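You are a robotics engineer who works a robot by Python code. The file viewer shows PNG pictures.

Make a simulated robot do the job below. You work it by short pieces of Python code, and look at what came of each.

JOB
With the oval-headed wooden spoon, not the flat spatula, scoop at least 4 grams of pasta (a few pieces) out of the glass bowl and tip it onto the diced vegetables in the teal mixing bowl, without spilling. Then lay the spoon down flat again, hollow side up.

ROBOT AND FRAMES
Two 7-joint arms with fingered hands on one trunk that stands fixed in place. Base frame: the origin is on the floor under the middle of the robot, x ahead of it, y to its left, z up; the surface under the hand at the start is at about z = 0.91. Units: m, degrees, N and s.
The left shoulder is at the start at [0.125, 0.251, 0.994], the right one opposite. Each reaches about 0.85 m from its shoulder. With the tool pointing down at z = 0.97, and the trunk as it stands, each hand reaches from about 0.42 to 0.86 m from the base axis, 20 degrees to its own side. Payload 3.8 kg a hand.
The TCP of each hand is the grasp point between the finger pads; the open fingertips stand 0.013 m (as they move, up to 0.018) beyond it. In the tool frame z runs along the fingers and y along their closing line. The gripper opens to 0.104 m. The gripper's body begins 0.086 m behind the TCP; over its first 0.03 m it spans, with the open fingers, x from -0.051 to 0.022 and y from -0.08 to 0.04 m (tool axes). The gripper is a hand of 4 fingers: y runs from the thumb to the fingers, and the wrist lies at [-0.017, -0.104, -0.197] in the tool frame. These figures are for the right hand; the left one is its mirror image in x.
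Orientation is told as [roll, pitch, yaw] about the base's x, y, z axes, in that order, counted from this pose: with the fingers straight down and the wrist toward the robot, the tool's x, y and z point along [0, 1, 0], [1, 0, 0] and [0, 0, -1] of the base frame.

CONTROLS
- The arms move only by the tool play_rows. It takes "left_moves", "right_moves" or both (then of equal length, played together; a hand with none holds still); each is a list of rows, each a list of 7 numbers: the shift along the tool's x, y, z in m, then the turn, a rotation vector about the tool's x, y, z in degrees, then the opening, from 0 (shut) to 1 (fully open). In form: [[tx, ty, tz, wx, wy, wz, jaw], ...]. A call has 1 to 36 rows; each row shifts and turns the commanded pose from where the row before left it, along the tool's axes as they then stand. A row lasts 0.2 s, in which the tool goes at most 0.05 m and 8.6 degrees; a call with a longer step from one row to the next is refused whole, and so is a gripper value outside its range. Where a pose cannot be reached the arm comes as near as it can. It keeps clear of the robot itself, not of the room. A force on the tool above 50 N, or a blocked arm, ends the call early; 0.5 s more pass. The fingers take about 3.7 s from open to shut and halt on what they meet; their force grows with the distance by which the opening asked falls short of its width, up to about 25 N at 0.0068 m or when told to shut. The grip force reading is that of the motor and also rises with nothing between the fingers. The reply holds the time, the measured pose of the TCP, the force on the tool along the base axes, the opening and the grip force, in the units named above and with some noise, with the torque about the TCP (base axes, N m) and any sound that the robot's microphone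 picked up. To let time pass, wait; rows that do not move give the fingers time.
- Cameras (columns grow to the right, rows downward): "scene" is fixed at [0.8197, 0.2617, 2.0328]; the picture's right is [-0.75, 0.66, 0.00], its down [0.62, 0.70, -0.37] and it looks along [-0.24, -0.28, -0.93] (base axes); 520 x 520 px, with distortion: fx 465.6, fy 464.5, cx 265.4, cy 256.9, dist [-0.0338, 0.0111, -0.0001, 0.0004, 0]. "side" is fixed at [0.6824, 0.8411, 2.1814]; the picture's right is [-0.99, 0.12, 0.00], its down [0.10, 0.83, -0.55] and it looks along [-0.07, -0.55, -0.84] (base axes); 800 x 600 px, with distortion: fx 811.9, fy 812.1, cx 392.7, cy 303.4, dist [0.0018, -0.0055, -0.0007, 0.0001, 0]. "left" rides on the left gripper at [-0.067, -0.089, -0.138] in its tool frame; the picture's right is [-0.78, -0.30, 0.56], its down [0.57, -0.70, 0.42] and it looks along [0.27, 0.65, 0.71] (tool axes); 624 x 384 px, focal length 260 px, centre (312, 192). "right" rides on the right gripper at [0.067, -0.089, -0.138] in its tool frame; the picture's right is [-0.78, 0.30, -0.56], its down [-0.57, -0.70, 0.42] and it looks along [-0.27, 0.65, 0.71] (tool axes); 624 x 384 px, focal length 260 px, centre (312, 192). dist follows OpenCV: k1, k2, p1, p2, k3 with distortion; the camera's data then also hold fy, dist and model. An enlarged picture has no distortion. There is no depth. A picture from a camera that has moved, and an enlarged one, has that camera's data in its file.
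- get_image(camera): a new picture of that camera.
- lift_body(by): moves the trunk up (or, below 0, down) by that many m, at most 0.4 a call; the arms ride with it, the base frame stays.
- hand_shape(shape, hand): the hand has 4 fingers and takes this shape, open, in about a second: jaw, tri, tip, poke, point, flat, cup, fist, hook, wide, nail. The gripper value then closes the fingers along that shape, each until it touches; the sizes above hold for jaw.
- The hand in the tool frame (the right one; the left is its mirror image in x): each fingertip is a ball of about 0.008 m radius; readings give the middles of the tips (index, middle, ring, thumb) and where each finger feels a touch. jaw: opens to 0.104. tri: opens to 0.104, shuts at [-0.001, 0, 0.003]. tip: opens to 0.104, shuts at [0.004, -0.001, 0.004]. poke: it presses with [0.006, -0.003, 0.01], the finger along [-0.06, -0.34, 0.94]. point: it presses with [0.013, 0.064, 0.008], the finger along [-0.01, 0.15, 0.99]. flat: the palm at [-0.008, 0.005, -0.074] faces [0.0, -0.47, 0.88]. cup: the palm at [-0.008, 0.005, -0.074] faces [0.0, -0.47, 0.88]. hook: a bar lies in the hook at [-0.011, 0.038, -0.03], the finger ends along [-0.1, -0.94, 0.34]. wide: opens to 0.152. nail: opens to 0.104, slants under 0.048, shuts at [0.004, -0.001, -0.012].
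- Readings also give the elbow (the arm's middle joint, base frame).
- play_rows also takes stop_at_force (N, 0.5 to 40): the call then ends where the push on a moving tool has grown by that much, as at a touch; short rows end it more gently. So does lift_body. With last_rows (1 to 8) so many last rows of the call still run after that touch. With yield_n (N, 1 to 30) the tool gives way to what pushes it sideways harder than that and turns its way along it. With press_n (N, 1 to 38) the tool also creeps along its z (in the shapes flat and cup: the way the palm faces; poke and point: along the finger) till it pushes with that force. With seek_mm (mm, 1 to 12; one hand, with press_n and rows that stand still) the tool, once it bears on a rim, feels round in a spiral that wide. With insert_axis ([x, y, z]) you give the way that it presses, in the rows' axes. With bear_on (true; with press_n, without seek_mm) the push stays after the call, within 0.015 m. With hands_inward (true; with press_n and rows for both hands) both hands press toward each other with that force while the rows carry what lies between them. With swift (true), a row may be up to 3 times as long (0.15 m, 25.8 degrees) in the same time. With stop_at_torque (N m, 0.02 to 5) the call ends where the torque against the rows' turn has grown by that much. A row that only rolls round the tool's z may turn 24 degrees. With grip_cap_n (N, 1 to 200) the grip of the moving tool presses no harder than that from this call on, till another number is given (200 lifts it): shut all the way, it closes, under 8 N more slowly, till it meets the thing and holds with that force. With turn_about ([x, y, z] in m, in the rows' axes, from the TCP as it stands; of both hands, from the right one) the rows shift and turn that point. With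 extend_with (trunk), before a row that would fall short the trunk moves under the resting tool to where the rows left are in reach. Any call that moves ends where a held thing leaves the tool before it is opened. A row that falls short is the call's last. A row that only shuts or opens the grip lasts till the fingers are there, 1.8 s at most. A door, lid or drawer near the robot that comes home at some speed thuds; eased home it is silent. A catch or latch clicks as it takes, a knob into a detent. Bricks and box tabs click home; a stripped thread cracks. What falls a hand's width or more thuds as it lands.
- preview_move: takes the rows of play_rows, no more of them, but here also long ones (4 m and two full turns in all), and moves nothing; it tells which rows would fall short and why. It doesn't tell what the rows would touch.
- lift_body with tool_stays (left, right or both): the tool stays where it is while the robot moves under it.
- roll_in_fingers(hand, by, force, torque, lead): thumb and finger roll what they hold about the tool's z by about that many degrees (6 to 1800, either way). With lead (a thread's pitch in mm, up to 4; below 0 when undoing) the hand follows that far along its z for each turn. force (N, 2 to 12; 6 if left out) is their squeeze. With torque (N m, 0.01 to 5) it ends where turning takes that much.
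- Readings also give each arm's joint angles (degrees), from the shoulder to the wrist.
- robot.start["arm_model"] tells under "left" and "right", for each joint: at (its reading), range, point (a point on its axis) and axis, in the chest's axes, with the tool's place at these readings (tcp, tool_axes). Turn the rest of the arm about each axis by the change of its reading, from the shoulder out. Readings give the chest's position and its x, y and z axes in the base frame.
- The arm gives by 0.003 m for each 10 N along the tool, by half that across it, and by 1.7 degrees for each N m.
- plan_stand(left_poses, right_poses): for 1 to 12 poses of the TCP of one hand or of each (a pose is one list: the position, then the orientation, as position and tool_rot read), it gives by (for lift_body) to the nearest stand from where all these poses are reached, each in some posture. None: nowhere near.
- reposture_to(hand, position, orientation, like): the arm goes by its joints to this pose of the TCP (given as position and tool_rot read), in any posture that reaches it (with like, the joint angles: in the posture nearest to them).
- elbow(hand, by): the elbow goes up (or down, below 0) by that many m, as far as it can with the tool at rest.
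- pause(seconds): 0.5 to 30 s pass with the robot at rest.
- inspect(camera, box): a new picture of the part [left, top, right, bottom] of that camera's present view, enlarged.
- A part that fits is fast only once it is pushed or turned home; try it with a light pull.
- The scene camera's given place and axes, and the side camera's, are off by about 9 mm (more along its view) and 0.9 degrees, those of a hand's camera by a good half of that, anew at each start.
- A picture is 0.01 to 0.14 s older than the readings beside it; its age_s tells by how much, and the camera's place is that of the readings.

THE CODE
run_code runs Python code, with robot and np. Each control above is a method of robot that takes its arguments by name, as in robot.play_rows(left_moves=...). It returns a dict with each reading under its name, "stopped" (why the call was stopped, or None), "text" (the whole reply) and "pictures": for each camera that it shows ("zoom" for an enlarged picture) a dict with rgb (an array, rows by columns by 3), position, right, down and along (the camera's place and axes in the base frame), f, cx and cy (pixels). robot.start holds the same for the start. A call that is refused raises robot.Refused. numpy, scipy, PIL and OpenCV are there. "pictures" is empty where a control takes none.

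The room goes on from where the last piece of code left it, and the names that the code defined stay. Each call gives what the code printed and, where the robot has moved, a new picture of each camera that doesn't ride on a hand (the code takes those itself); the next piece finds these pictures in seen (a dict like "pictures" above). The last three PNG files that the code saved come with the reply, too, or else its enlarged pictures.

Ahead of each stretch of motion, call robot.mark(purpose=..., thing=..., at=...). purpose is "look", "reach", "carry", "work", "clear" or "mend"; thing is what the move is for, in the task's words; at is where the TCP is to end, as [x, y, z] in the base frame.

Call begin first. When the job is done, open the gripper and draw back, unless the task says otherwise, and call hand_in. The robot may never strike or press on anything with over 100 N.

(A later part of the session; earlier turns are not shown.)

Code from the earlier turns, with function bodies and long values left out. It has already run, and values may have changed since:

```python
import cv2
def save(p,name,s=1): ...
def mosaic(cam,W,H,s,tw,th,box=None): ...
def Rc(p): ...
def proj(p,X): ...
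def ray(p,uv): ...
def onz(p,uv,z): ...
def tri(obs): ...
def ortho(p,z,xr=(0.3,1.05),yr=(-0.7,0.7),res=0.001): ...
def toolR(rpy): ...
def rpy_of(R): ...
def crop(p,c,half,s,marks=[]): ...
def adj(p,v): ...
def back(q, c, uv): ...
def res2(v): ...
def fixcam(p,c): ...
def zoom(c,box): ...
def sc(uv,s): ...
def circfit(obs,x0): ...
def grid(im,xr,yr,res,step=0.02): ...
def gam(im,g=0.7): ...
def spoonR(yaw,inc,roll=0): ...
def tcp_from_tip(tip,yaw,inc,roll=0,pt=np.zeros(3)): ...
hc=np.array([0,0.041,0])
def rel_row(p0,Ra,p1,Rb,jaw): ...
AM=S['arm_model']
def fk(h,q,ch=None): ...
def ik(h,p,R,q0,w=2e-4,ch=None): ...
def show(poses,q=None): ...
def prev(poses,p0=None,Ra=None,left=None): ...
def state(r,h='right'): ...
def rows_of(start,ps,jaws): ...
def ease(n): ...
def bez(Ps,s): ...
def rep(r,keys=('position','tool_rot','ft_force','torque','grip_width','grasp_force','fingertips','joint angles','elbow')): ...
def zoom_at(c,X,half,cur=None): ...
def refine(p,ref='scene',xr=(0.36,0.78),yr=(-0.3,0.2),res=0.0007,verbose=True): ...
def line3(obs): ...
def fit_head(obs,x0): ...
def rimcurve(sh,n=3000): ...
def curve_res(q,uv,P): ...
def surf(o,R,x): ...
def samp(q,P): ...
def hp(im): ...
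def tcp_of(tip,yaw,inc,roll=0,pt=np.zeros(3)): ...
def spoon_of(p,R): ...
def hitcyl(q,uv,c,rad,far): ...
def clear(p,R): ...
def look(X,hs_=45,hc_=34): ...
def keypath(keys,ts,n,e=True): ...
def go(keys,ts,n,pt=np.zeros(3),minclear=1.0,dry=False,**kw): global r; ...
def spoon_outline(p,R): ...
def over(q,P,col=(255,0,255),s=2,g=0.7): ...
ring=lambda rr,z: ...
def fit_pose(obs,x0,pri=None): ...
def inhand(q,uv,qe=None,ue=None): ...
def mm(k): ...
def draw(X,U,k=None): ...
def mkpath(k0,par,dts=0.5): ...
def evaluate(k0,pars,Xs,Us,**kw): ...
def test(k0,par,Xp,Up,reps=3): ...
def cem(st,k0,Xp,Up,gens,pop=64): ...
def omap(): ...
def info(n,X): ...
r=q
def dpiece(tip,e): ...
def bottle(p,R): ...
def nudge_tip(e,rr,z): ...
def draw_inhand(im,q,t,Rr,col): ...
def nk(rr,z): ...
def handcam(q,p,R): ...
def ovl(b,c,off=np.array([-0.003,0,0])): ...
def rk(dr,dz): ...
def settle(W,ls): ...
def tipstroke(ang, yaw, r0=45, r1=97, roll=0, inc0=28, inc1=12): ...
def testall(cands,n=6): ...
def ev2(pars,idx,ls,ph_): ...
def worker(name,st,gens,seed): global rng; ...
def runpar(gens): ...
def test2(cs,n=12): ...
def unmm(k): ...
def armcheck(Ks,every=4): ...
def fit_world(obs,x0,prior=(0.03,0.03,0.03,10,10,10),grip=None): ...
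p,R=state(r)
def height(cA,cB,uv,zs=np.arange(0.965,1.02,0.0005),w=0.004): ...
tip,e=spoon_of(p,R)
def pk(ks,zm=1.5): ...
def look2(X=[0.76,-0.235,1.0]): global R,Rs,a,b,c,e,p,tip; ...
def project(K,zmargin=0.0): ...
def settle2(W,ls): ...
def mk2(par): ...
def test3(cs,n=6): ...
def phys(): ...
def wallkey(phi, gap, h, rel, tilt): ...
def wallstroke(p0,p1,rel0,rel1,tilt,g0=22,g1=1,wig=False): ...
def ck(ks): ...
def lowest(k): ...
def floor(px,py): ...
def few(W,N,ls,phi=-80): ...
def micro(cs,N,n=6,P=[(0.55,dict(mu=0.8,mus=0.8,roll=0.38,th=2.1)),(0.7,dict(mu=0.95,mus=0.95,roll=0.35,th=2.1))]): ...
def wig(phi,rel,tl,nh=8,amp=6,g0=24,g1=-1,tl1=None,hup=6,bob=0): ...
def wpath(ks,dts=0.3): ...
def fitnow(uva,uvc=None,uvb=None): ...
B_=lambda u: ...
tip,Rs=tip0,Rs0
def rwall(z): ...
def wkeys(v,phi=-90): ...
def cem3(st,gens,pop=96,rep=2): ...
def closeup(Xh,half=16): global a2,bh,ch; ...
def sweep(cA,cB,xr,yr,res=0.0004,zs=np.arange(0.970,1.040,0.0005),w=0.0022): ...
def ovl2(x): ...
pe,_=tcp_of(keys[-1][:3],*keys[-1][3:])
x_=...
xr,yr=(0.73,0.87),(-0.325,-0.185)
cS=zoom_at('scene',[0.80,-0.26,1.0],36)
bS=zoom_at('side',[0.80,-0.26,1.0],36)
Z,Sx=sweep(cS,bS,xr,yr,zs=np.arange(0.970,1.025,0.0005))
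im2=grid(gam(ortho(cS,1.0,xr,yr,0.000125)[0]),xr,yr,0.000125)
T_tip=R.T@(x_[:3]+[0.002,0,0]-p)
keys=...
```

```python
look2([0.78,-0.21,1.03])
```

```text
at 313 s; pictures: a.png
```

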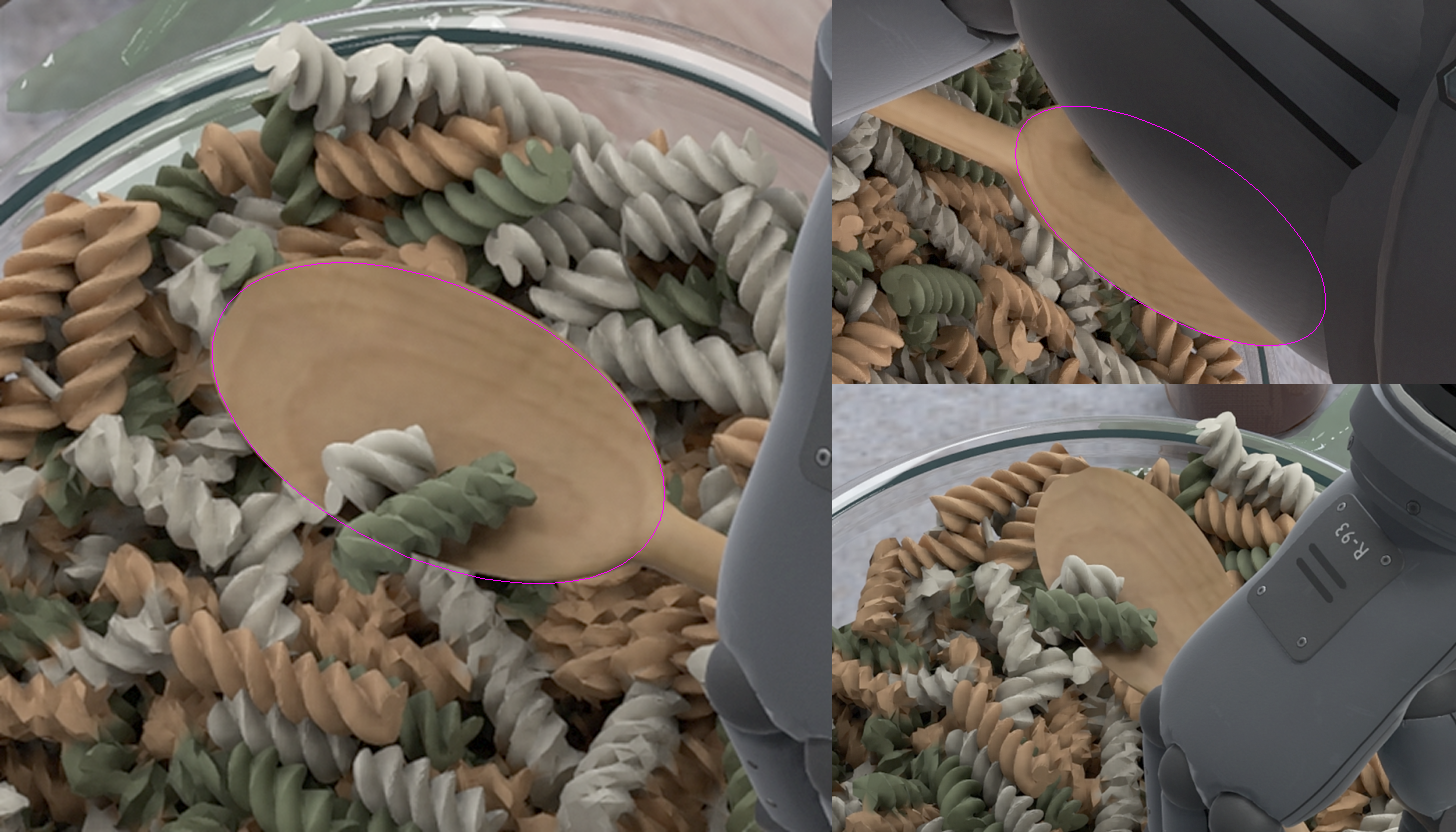

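```python
def plan(keys,ts,n,pt,start):
    p_,R_=start; t_,e_=spoon_of(p_,R_); k0=np.r_[t_+spoonR(*e_)@pt,e_]
    ks=keypath([k0]+list(keys),[0]+list(ts),n); return [tcp_of(k[:3],*k[3:],pt=pt) for k in ks]
carry=[(0.762,-0.145,1.063,30,-2,6),(0.72,-0.05,1.062,44,-2,6),(0.655,0.11,1.066,63,-2,6),(0.600,0.255,1.066,78,-1,6)]
ps1=plan(carry,[0.16,0.36,0.68,1.0],36,hc,(p,R))
tipk=[(0.596,0.270,1.042,80,12,7),(0.594,0.276,1.020,80,24,9),(0.594,0.278,1.003,80,36,12),(0.596,0.279,1.000,80,44,15)]
ps2=plan(tipk,[0.28,0.54,0.8,1.0],20,hc,ps1[-1])
print(np.array([clear(*x) for x in ps1]).min(0),np.array([clear(*x) for x in ps2]).min(0))
allp=ps1[1::2]+ps2[1::2]
print(robot.preview_move(right_moves=rows_of((p,R),allp,0))['text'][:900])
print([spoon_of(*x)[0].round(3) for x in ps2[3::4]])
```

```text
[23.9 14.7 15.8  6.6] [337.1  17.7 226.5   9.8]
rows 28 max step 0.0343 m 5.91 deg
right hand would fall short: row 20, 21, 22, 24, 27 (row 20: joint 2 at its end (1 is at the shoulder); short by 0.003 m and 3.0 degrees; no clear posture reaches the last pose from here; it does with the tool turned by [17.0, 20.0, -15.0] degrees about the base axes; with extend_with the robot looks for a place from which the rows are in reach)
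right fingertips at the last pose, as now bent (base frame): [[0.494, 0.304, 1.102], [0.503, 0.304, 1.085], [0.515, 0.302, 1.07], [0.491, 0.283, 1.091]]
[array([0.638, 0.257, 1.049]), array([0.634, 0.266, 1.022]), array([0.63 , 0.271, 0.994]), array([0.626, 0.273, 0.977]), array([0.625, 0.274, 0.972])]
at 313 s; pictures: scene, side
```

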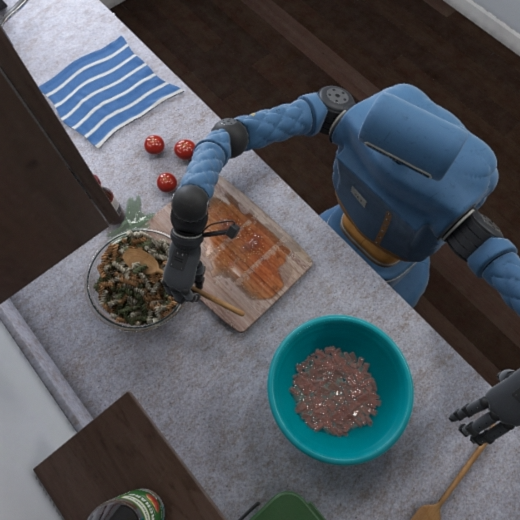

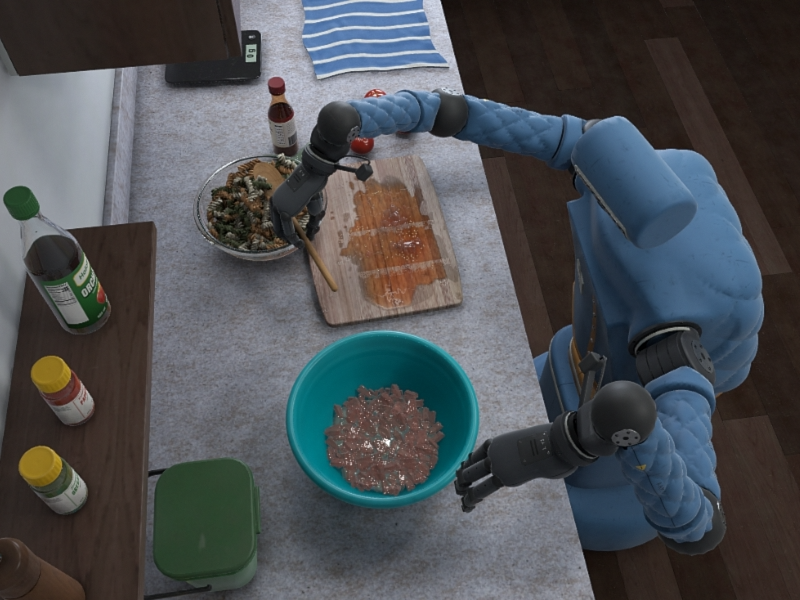

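```python
def chk(ps,every=4):
    q=np.array(r['right_joint angles'])
    for i,pr in enumerate(ps):
        q,ep,er=ik('right',*pr,q)
        if i%every==every-1: J=fk('right',q)[2]; print(i,'tcp',pr[0].round(3),'el',J[3].round(3),'wr',J[5].round(3),'err %.1f %.1f'%(ep,er),clear(*pr)[[1,3]],q.round(0).astype(int))
carry=[(0.762,-0.145,1.064,30,-2,6),(0.72,-0.05,1.066,45,-2,6),(0.650,0.10,1.076,66,-2,6),(0.598,0.235,1.076,82,-1,8)]
ps1=plan(carry,[0.16,0.36,0.68,1.0],36,hc,(p,R))
tipk=[(0.597,0.268,1.054,85,10,16),(0.598,0.285,1.030,86,22,24),(0.601,0.291,1.012,86,33,32),(0.604,0.293,1.006,86,42,38)]
ps2=plan(tipk,[0.28,0.54,0.8,1.0],20,hc,ps1[-1])
print(np.array([clear(*x) for x in ps1]).min(0),np.array([clear(*x) for x in ps2]).min(0))
allp=ps1[1::2]+ps2[1::2]
print(robot.preview_move(right_moves=rows_of((p,R),allp,0))['text'][:900])
chk(ps1+ps2)
print([spoon_of(*x)[0].round(3) for x in ps2[3::4]]); print(AM['right']['range'])
```

```text
[23.9 26.  15.8 16.8] [324.7  25.8 201.9  19.2]
rows 28 max step 0.0340 m 6.95 deg
every row is in reach
right fingertips at the last pose, as now bent (base frame): [[0.498, 0.306, 1.106], [0.509, 0.309, 1.091], [0.521, 0.309, 1.076], [0.493, 0.29, 1.09]]
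3 tcp [ 0.713 -0.052  1.052] el [ 0.43  -0.31   1.079] wr [ 0.637 -0.158  1.233] err 0.0 0.0 [ 78.3 174. ] [119  15 -64  57  84 -80  21]
7 tcp [ 0.688 -0.022  1.061] el [ 0.432 -0.311  1.072] wr [ 0.623 -0.147  1.234] err 0.0 0.0 [ 53.5 140.3] [118  15 -61  61  87 -79  22]
11 tcp [0.644 0.023 1.062] el [ 0.435 -0.298  1.069] wr [ 0.6   -0.111  1.235] err 0.0 0.0 [31.  90.5] [117  13 -60  66  90 -79  21]
15 tcp [0.598 0.071 1.065] el [ 0.437 -0.273  1.07 ] wr [ 0.577 -0.069  1.238] err 0.0 0.0 [31.9 48.9] [117   8 -58  68  93 -80  19]
19 tcp [0.553 0.118 1.07 ] el [ 0.437 -0.239  1.074] wr [ 0.556 -0.023  1.243] err 0.0 0.0 [36.2 26.6] [118   2 -57  67  96 -80  16]
23 tcp [0.518 0.162 1.073] el [ 0.432 -0.201  1.079] wr [0.54  0.023 1.246] err 0.0 0.0 [27.6 17. ] [119  -5 -57  63  99 -81  12]
27 tcp [0.491 0.2   1.073] el [ 0.423 -0.165  1.083] wr [0.53  0.062 1.245] err 0.0 0.0 [26.1 18.3] [120 -11 -56  58 100 -81   7]
31 tcp [0.473 0.231 1.074] el [ 0.411 -0.134  1.086] wr [0.524 0.094 1.244] err 0.0 0.0 [26.9 19.2] [121 -17 -55  51 102 -81   1]
35 tcp [0.461 0.252 1.075] el [ 0.398 -0.11   1.091] wr [0.52  0.117 1.242] err 0.0 0.0 [27.6 19.1] [122 -22 -54  45 103 -81  -3]
39 tcp [0.461 0.268 1.077] el [ 0.395 -0.103  1.088] wr [0.538 0.121 1.226] err 0.0 0.0 [27.2 19.4] [122 -23 -56  39 112 -77  -8]
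43 tcp [0.464 0.284 1.08 ] el [ 0.395 -0.1    1.086] wr [0.564 0.121 1.195] err 0.0 0.0 [26.2 19.5] [123 -23 -66  34 133 -70 -14]
47 tcp [0.475 0.294 1.084] el [ 0.404 -0.105  1.061] wr [0.586 0.114 1.155] err 0.0 0.0 [26.8 21.2] [117 -22 -66  34 141 -65 -14]
51 tcp [0.489 0.297 1.09 ] el [ 0.415 -0.116  1.035] wr [0.597 0.104 1.122] err 0.0 0.0 [34.3 29.5] [112 -20 -64  38 144 -58 -12]
55 tcp [0.502 0.298 1.099] el [ 0.419 -0.123  1.019] wr [0.602 0.098 1.105] err 0.0 0.0 [45.1 24.9] [109 -19 -62  40 145 -53 -10]
[array([0.638, 0.251, 1.061]), array([0.637, 0.273, 1.035]), array([0.636, 0.285, 1.006]), array([0.635, 0.289, 0.987]), array([0.634, 0.291, 0.979])]
[[-66.0, 170.0], [-23.0, 147.0], [-147.0, 147.0], [2.0, 144.0], [-164.0, 164.0], [-115.0, 115.0], [-172.0, 172.0]]
at 313 s; pictures: scene, side
```

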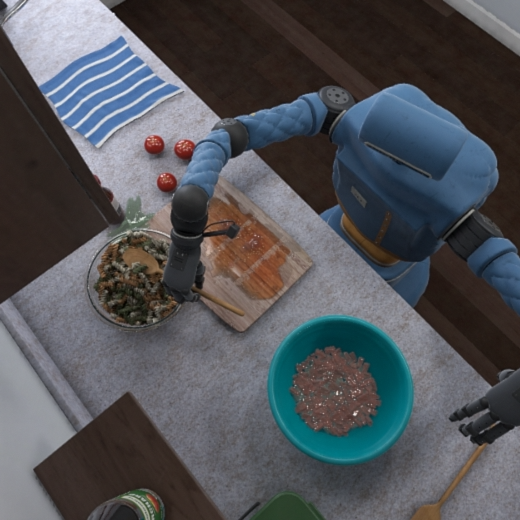

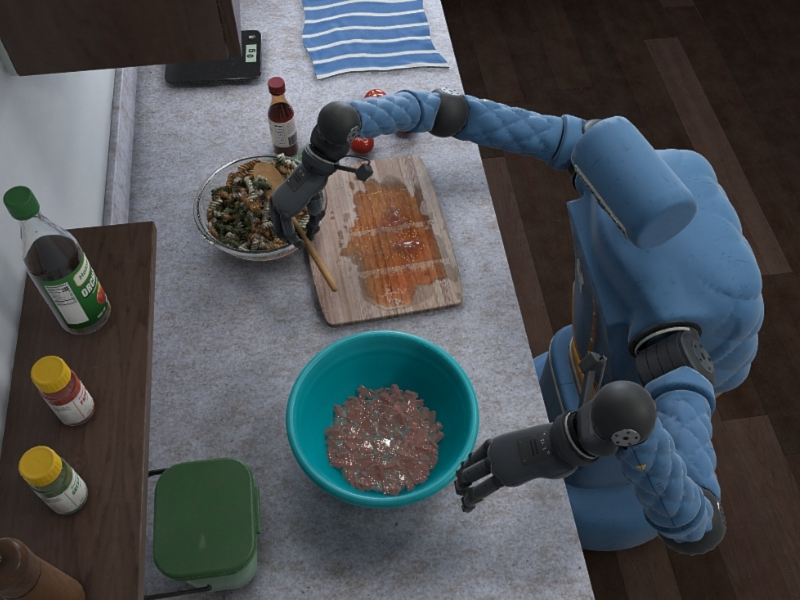

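```python
robot.mark(purpose='carry',thing='pasta on the spoon, to the teal mixing bowl',at=[float(v) for v in ps1[-1][0]])
r=robot.play_rows(right_moves=rows_of(state(r),ps1,0)); rep(r); p,R=state(r); tip,e=spoon_of(p,R); print(tip,e)
def lookT():
    s1=zoom_at('scene',[0.61,0.27,1.02],75); s2=zoom_at('side',[0.61,0.27,1.02],80); s3=zoom('left',[330,10,624,191])
    A=np.zeros((832,1456,3),np.uint8); A[:,:832]=cv2.resize(gam(s1['rgb']),(832,832),interpolation=cv2.INTER_CUBIC); A[:384,832:]=gam(s3['rgb'])[:384,:624]; A[384:,832:]=cv2.resize(gam(s2['rgb']),(624,468),interpolation=cv2.INTER_AREA)[:448]; save(A,'a.png')
lookT()
```

```text
rows 36 max step 0.0173 m 2.65 deg
stopped None clock 320.7
clock: 320.7
right_position: [0.4598, 0.2519, 1.0715]
right_tool_rot: [18.5, -6.6, 82.0]
right_ft_force: [0.3, 0.5, -0.6]
right_torque: [-0.01, 0.03, 0.0]
right_grip_width: 0.0057
right_grasp_force: 20.2
right_shape: jaw
right_fingertips: [[0.0078, 0.0097, 0.0041], [-0.0107, 0.0104, 0.0044], [-0.0294, 0.0093, 0.0011], [0.0001, -0.0119, 0.0027]]
right_touch: [[0.008, 0.0055, 0.0036], [-0.0102, 0.0045, 0.0011], [-0.0288, 0.0039, -0.003], [-0.0004, -0.0051, 0.0025]]
right_joint angles: [132.7, -15.9, -77.6, 48.1, 131.3, -69.6, -7.2]
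right_elbow: [0.3924, -0.1366, 1.1377]
right joints allow a turn about the tool's z of: [60.0, -10.0]
trunk travel left (down, up): [-0.149, 0.607]
chest position: [0.1096, 0.0018, 0.9985]
[0.6372 0.2297 1.0729] [82.2806 -0.9615  7.6933]
at 321 s; pictures: scene, side, a.png
```

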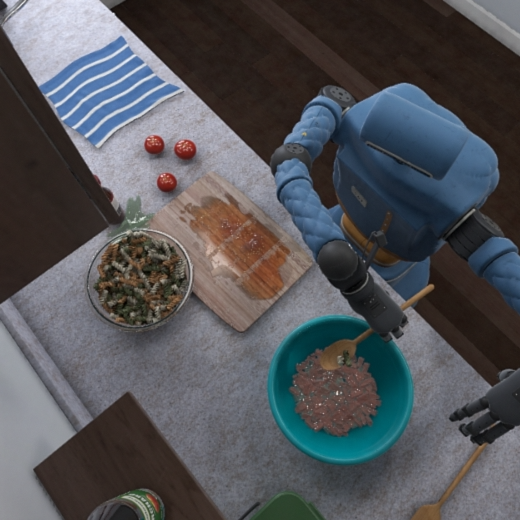

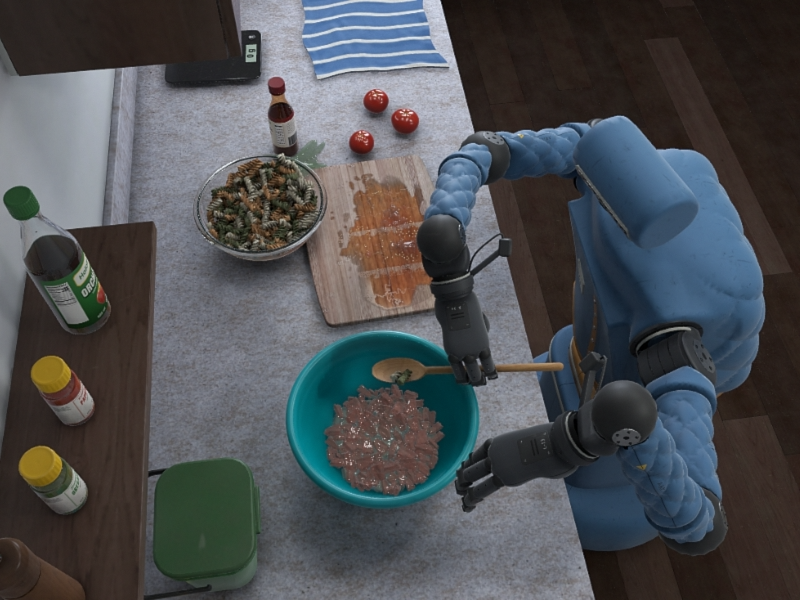

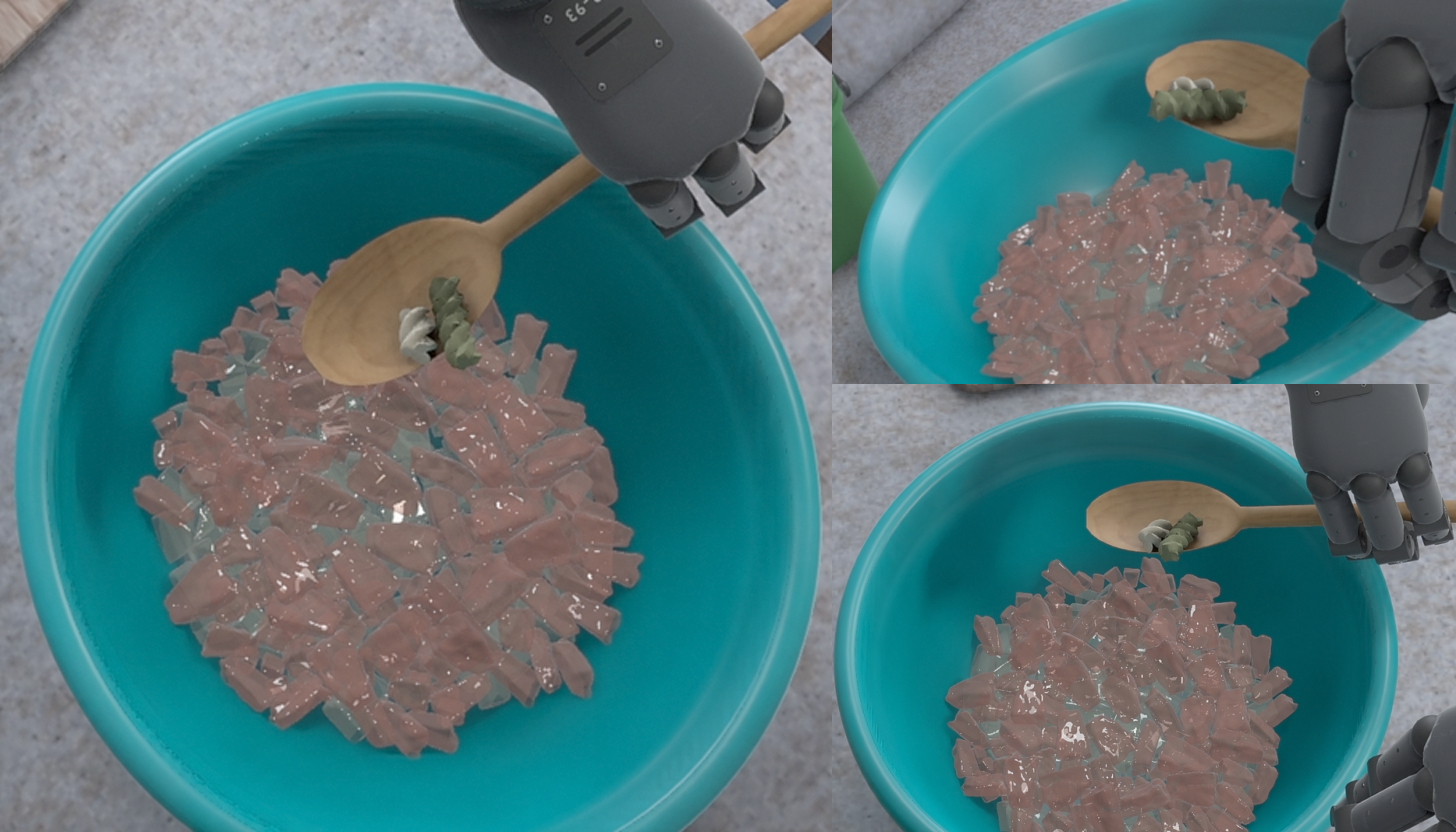

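```python
tipk=[(0.596,0.268,1.052,85,10,16),(0.597,0.285,1.027,86,22,24),(0.600,0.291,1.008,86,33,32),(0.602,0.293,1.003,86,39,36)]
pe,_=tcp_of(tipk[-1][:3],*tipk[-1][3:],pt=hc); robot.mark(purpose='work',thing='pasta, tipped onto the diced vegetables',at=[float(v) for v in pe])
ps=go(tipk,[0.3,0.57,0.83,1.0],16,pt=hc,minclear=8)
lookT()
```

```text
clear [325.5  23.  206.8  15.7]
rows 16 max step 0.0055 m 4.22 deg
every row is in reach
stopped None clock 325.2
clock: 325.2
right_position: [0.4942, 0.2992, 1.0923]
right_tool_rot: [64.2, -26.2, 61.9]
right_ft_force: [-0.7, 0.7, 0.1]
right_torque: [0.02, -0.02, 0.03]
right_grip_width: 0.0057
right_grasp_force: 20.7
right_shape: jaw
right_fingertips: [[0.0078, 0.0097, 0.0041], [-0.0107, 0.0104, 0.0044], [-0.0304, 0.0094, -0.0002], [0.0001, -0.0119, 0.0027]]
right_touch: [[0.0078, 0.0051, 0.0044], [-0.0101, 0.0052, 0.0008], [-0.0286, 0.0037, -0.0023], [0.0008, -0.0055, 0.0016]]
right_joint angles: [112.1, -16.1, -70.6, 44.0, 153.7, -51.2, -13.0]
right_elbow: [0.4227, -0.1359, 1.0338]
right joints allow a turn about the tool's z of: [70.0, -10.0]
trunk travel left (down, up): [-0.149, 0.607]
chest position: [0.1114, 0.0027, 0.9972]
(array([0.6327, 0.2918, 0.9794]), array([85.9689, 38.9742, 36.0875]))
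at 325 s; pictures: scene, side, a.png
```

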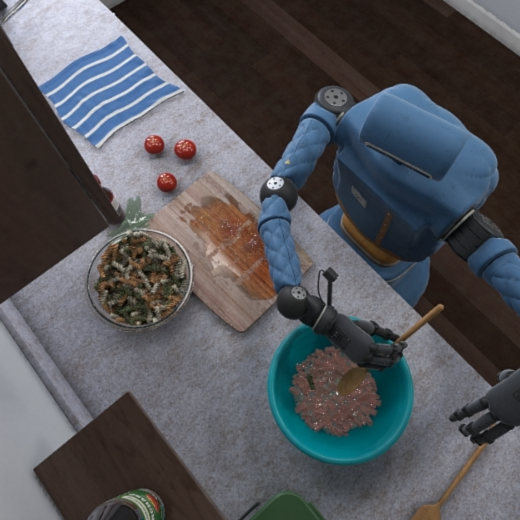

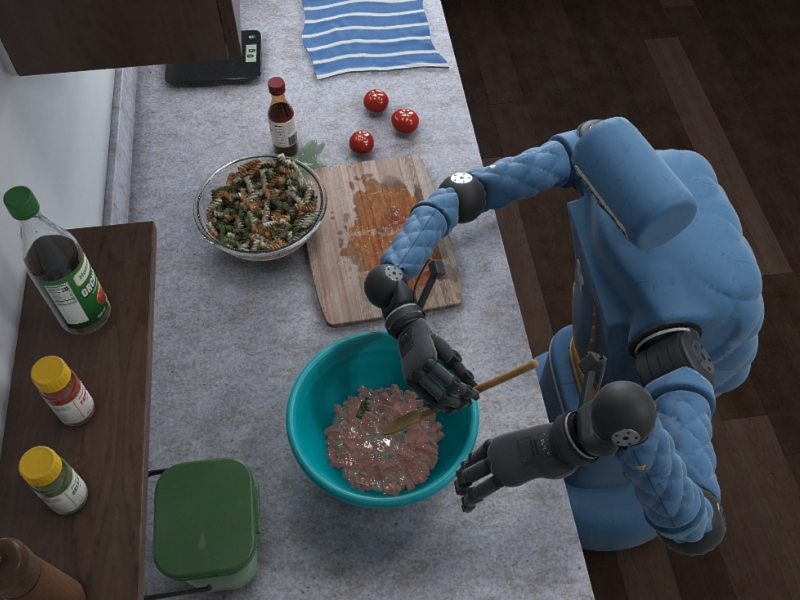

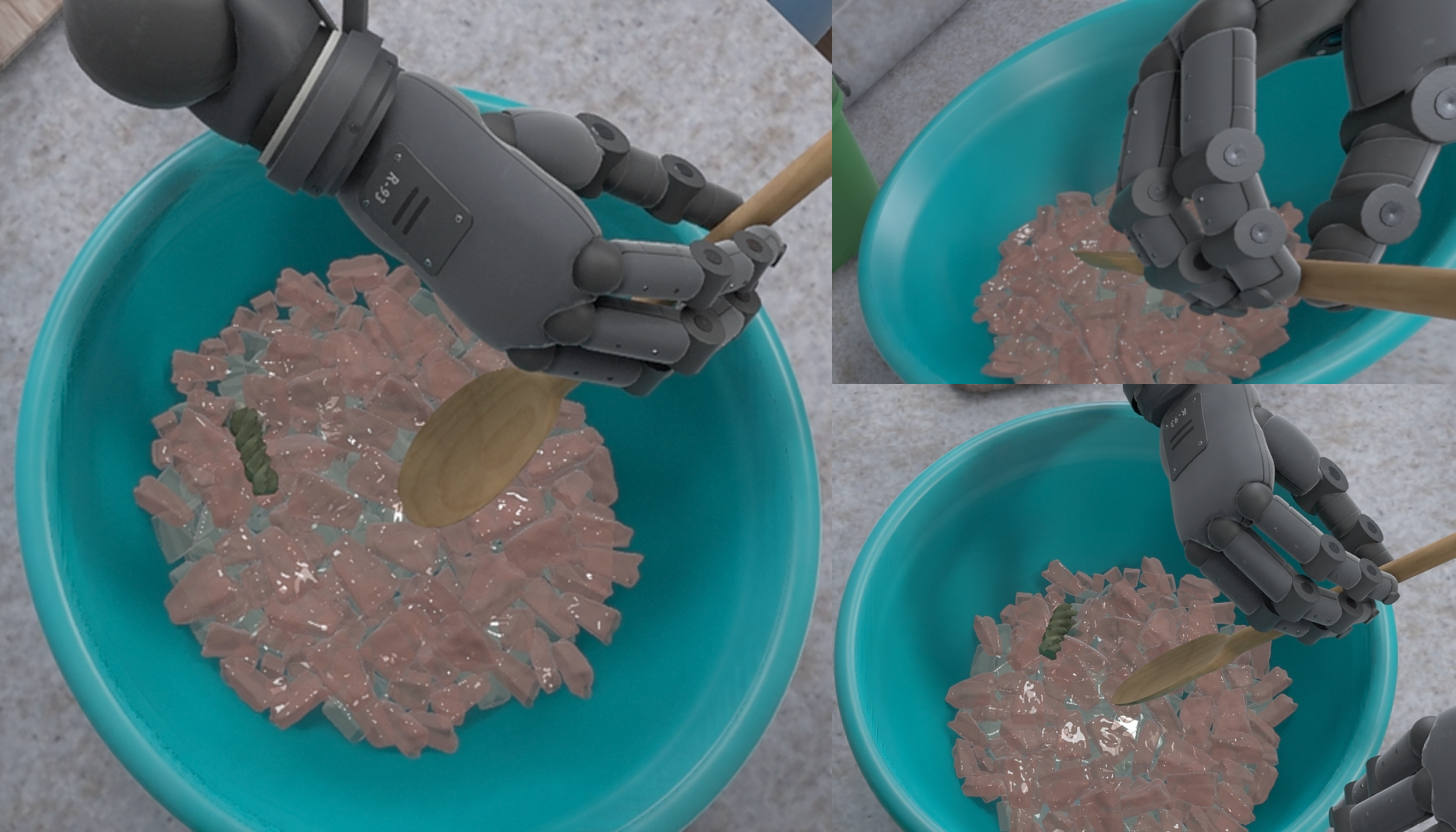

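```python
s1=zoom_at('scene',[0.629,0.285,0.95],50); s2=zoom_at('side',[0.629,0.285,0.95],62); s3=zoom('right',[330,203,624,384])
A=np.zeros((984,1784,3),np.uint8); A[:,:984]=cv2.resize(gam(s1['rgb']),(984,984),interpolation=cv2.INTER_CUBIC); A[:600,984:]=gam(s2['rgb'])[:600,:800]; A[600:,984:1608]=gam(s3['rgb'])[:384,:624]; save(A,'a.png')
def bowlmap():
    global cS,bS,Z,Sx
    cS=zoom_at('scene',[0.80,-0.195,1.0],54); bS=zoom_at('side',[0.80,-0.195,1.0],52)
    xr,yr=(0.68,0.92),(-0.315,-0.075)
    Z,Sx=sweep(cS,bS,xr,yr,res=0.0005,zs=np.arange(0.96,1.02,0.0005),w=0.0028)
    im2=grid(gam(ortho(cS,0.99,xr,yr,0.0002)[0]),xr,yr,0.0002)
    for i in range(7,Z.shape[0],15):
        for j in range(7,Z.shape[1],15):
            if Sx[i,j]>0.76: cv2.putText(im2,'%d'%round((Z[i,j]-1)*1000),(int(j*2.5)-12,int(i*2.5)+5),0,0.38,(0,255,255) if Z[i,j]<1.002 else (255,0,0),1,cv2.LINE_AA)
    save(im2,'b.png'); save(cv2.resize(gam(bS['rgb']),None,fx=1.7,fy=1.7,interpolation=cv2.INTER_CUBIC),'c.png')
bowlmap()
```

```text
at 325 s; pictures: a.png, b.png, c.png
```

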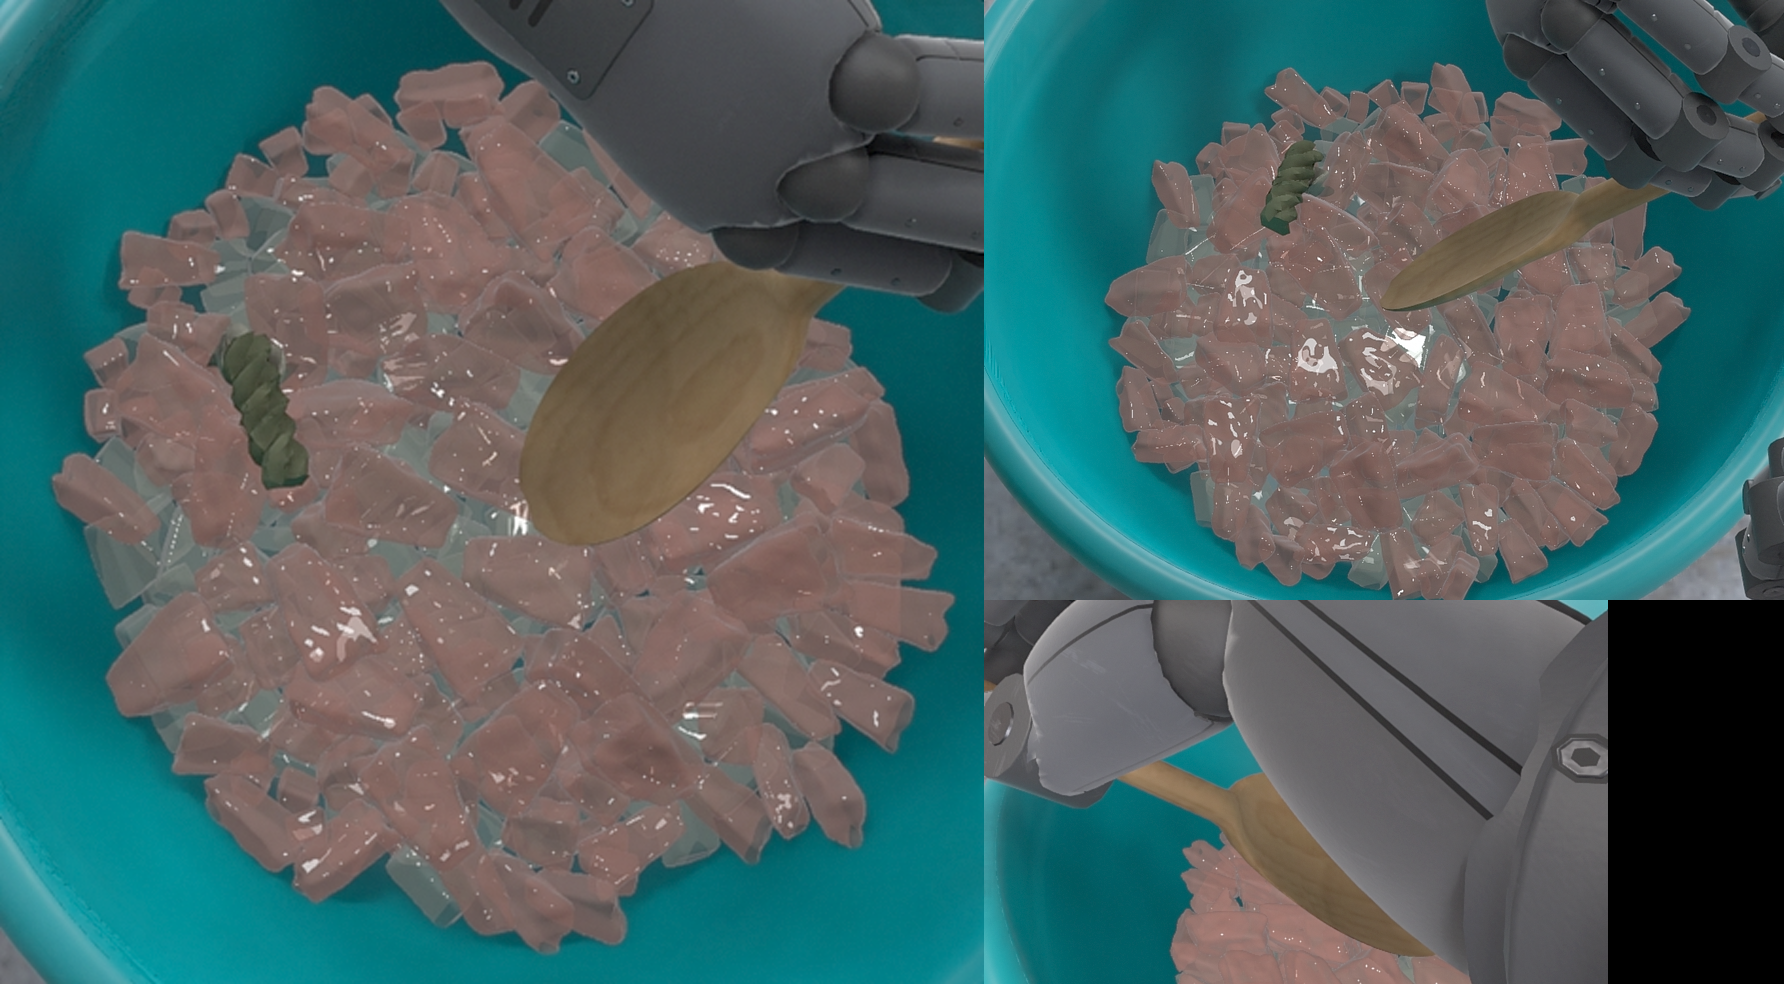

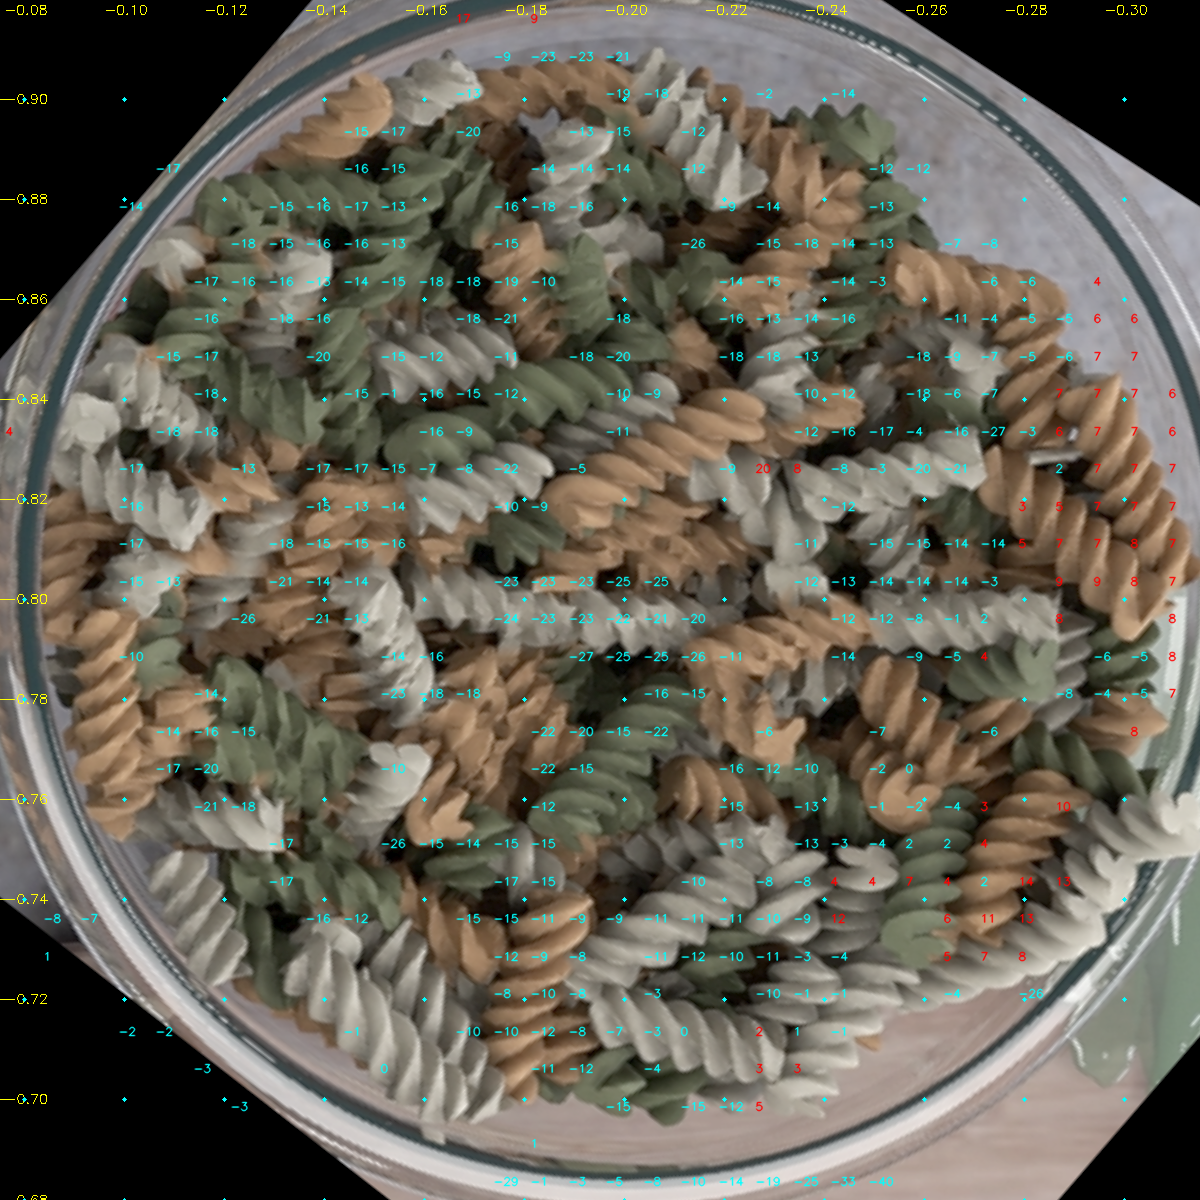

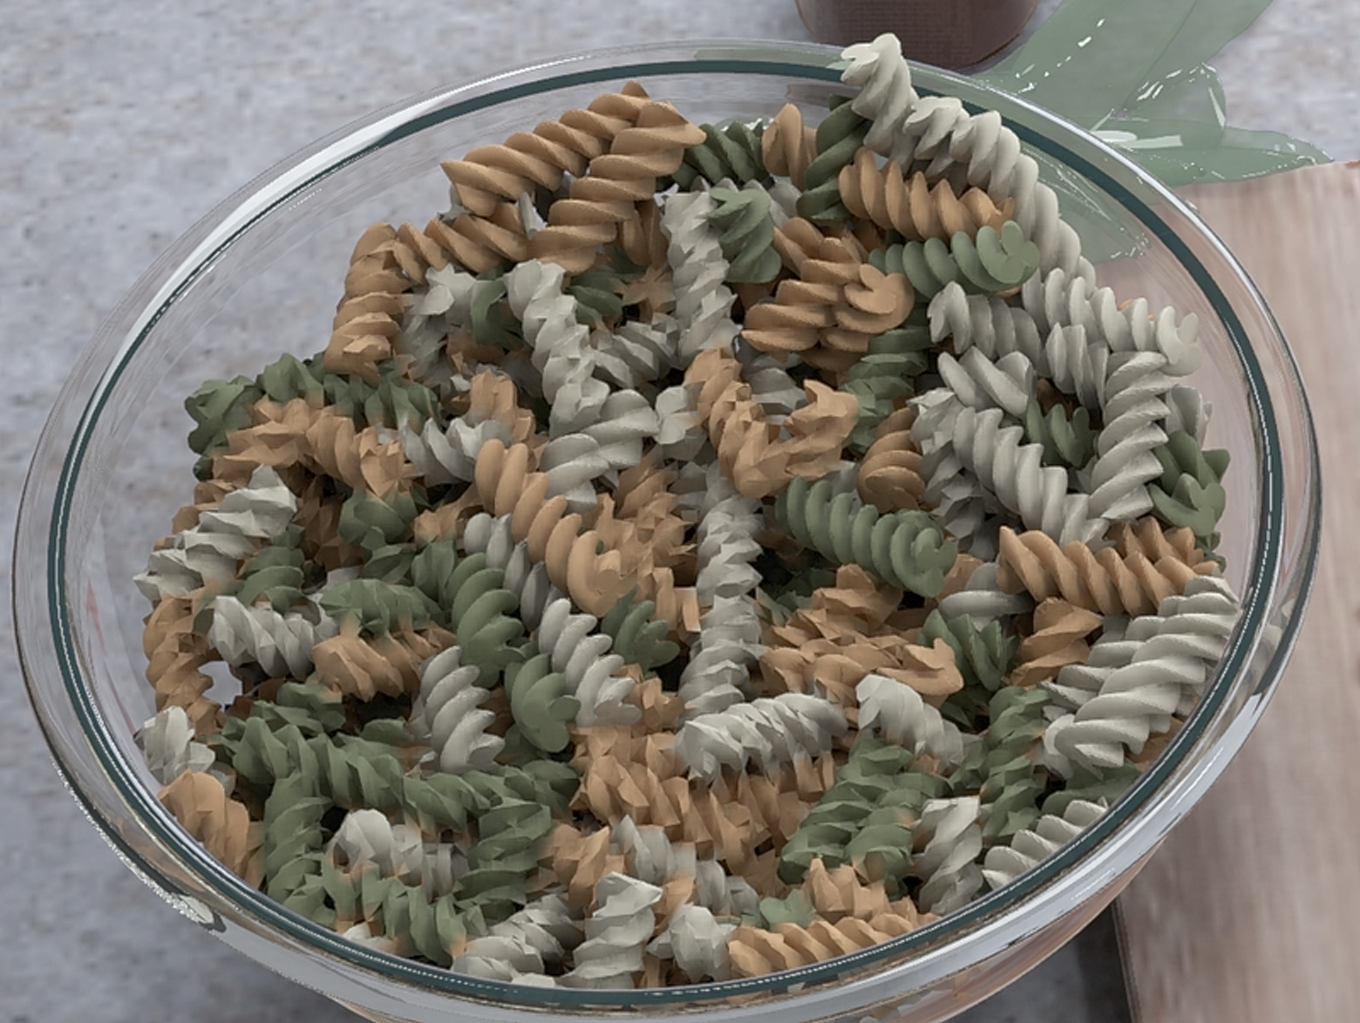

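```python
Xg=tri([(s1,sc((250,360),984/520)),(s2,np.array([1300-984,160.]))]); print(Xg)
t1=zoom_at('scene',Xg[0],14); t2=zoom_at('side',Xg[0],18)
save(np.hstack([cv2.resize(gam(t1['rgb']),(600,600),interpolation=cv2.INTER_CUBIC),gam(t2['rgb'])[:600]]),'a.png')
```

```text
(array([0.6528, 0.2276, 0.9523]), [0.5, 0.5])
at 325 s; pictures: a.png
```

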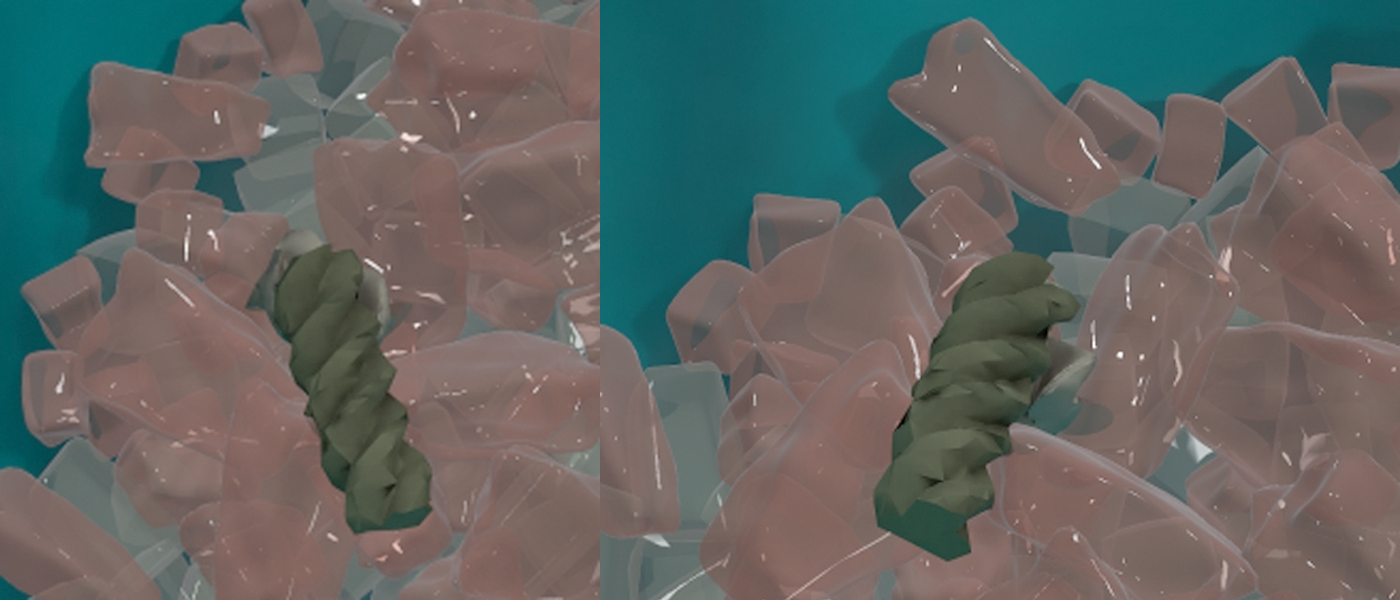

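```python
def H(k): k=np.array(k,float); return np.r_[k[:3]+[0.002,0,0]+spoonR(*k[3:])@hc,k[3:]]
backk=[(0.605,0.268,1.048,83,25,25),(0.632,0.155,1.088,68,17,13),(0.722,-0.03,1.066,36,22,7),H((0.785,-0.168,1.008,7,34,4)),H((0.787,-0.186,0.990,5,36,4))]
ps=go(backk,[0.17,0.38,0.66,0.9,1.0],28,pt=hc,dry=True); chk(ps)
ps2=plan(ck([(0.786,-0.199,0.9775,5,36,4),(0.783,-0.232,0.9775,5,35,4)]),[0.4,1],10,np.zeros(3),ps[-1])
print(robot.preview_move(right_moves=rows_of(state(r),ps[1::2]+ps2,0))['text'][:400]); print(bottle(*ps2[-1]))
```

```text
clear [26.7 31.4 52.2 33.2]
rows 28 max step 0.0333 m 6.25 deg
every row is in reach
NOT RUN
3 tcp [0.484 0.292 1.101] el [ 0.409 -0.117  1.067] wr [0.59  0.104 1.155] err 0.0 0.0 [43.5 38.9] [119 -19 -72  36 151 -60 -14]
7 tcp [0.484 0.261 1.117] el [ 0.404 -0.138  1.107] wr [0.577 0.083 1.213] err 0.0 0.0 [61.8 56.6] [127 -15 -77  39 148 -64  -9]
11 tcp [0.519 0.189 1.129] el [ 0.408 -0.21   1.143] wr [0.572 0.013 1.255] err 0.0 0.0 [36.3 67.3] [133  -2 -83  52 144 -62   5]
15 tcp [0.607 0.103 1.123] el [ 0.409 -0.275  1.145] wr [ 0.61 -0.08  1.25] err 0.0 0.0 [81.3 70.2] [134   9 -91  56 140 -59  16]
19 tcp [0.705 0.033 1.117] el [ 0.41  -0.297  1.138] wr [ 0.652 -0.15   1.234] err 0.0 0.0 [112.9 124.4] [134  13 -97  49 138 -53  27]
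23 tcp [ 0.767 -0.022  1.109] el [ 0.412 -0.316  1.125] wr [ 0.674 -0.199  1.209] err 0.0 0.0 [159.4 183.3] [ 132   17 -101   46  136  -46   35]
27 tcp [ 0.775 -0.043  1.096] el [ 0.411 -0.337  1.116] wr [ 0.676 -0.22   1.19 ] err 0.0 0.0 [168.2 199.2] [ 130   20 -101   50  136  -43   36]
rows 24 max step 0.0662 m 12.15 deg
every row is in reach
right fingertips at the last pose, as now bent (base frame): [[0.781, -0.08, 1.085], [0.782, -0.091, 1.07], [0.783, -0.105, 1.057], [0.76, -0.087, 1.079]]
135.1023005474687
at 325 s; pictures: scene, side
```

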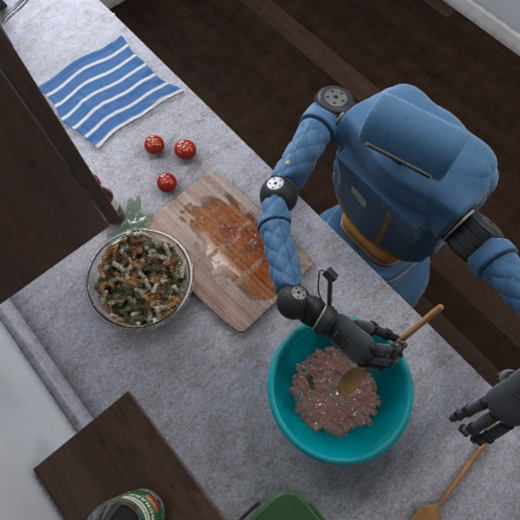

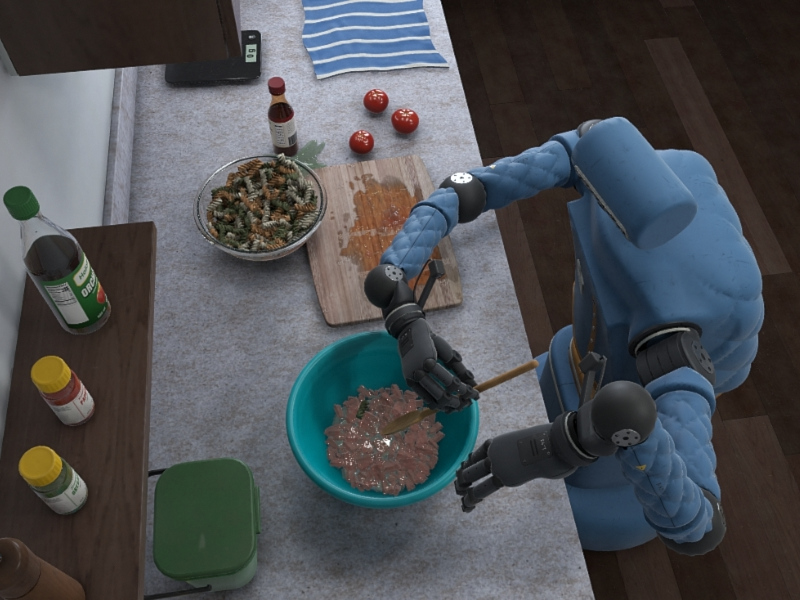

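```python
robot.mark(purpose='reach',thing='pasta in the glass bowl',at=[float(v) for v in ps[-1][0]])
ps=go(backk,[0.17,0.38,0.66,0.9,1.0],28,pt=hc,minclear=8)
look2([0.78,-0.235,1.0]); print(tip,e)
```

```text
clear [26.7 31.4 52.2 33.2]
rows 28 max step 0.0333 m 6.25 deg
every row is in reach
stopped None clock 331.3
clock: 331.3
right_position: [0.7771, -0.045, 1.0969]
right_tool_rot: [55.3, -2.1, 3.3]
right_ft_force: [-0.8, 0.2, -0.1]
right_torque: [-0.01, 0.0, 0.0]
right_grip_width: 0.005
right_grasp_force: 19.8
right_shape: jaw
right_fingertips: [[0.0078, 0.0097, 0.0041], [-0.0107, 0.0104, 0.0044], [-0.0304, 0.0094, -0.0002], [0.0001, -0.0119, 0.0027]]
right_touch: [[0.0072, 0.005, 0.0043], [-0.0097, 0.0053, 0.001], [-0.0296, 0.0044, -0.0028], [0.0002, -0.0057, 0.0022]]
right_joint angles: [129.4, 21.9, -96.8, 51.5, 131.2, -44.3, 38.0]
right_elbow: [0.412, -0.3444, 1.112]
right joints allow a turn about the tool's z of: [40.0, -50.0]
trunk travel left (down, up): [-0.149, 0.607]
chest position: [0.1115, 0.0023, 0.9975]
(array([ 0.7921, -0.1882,  0.9908]), array([ 5.2978, 35.8307,  3.9707]))
[ 0.7921 -0.1882  0.9908] [ 5.2978 35.8307  3.9707]
at 331 s; pictures: scene, side, a.png
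```

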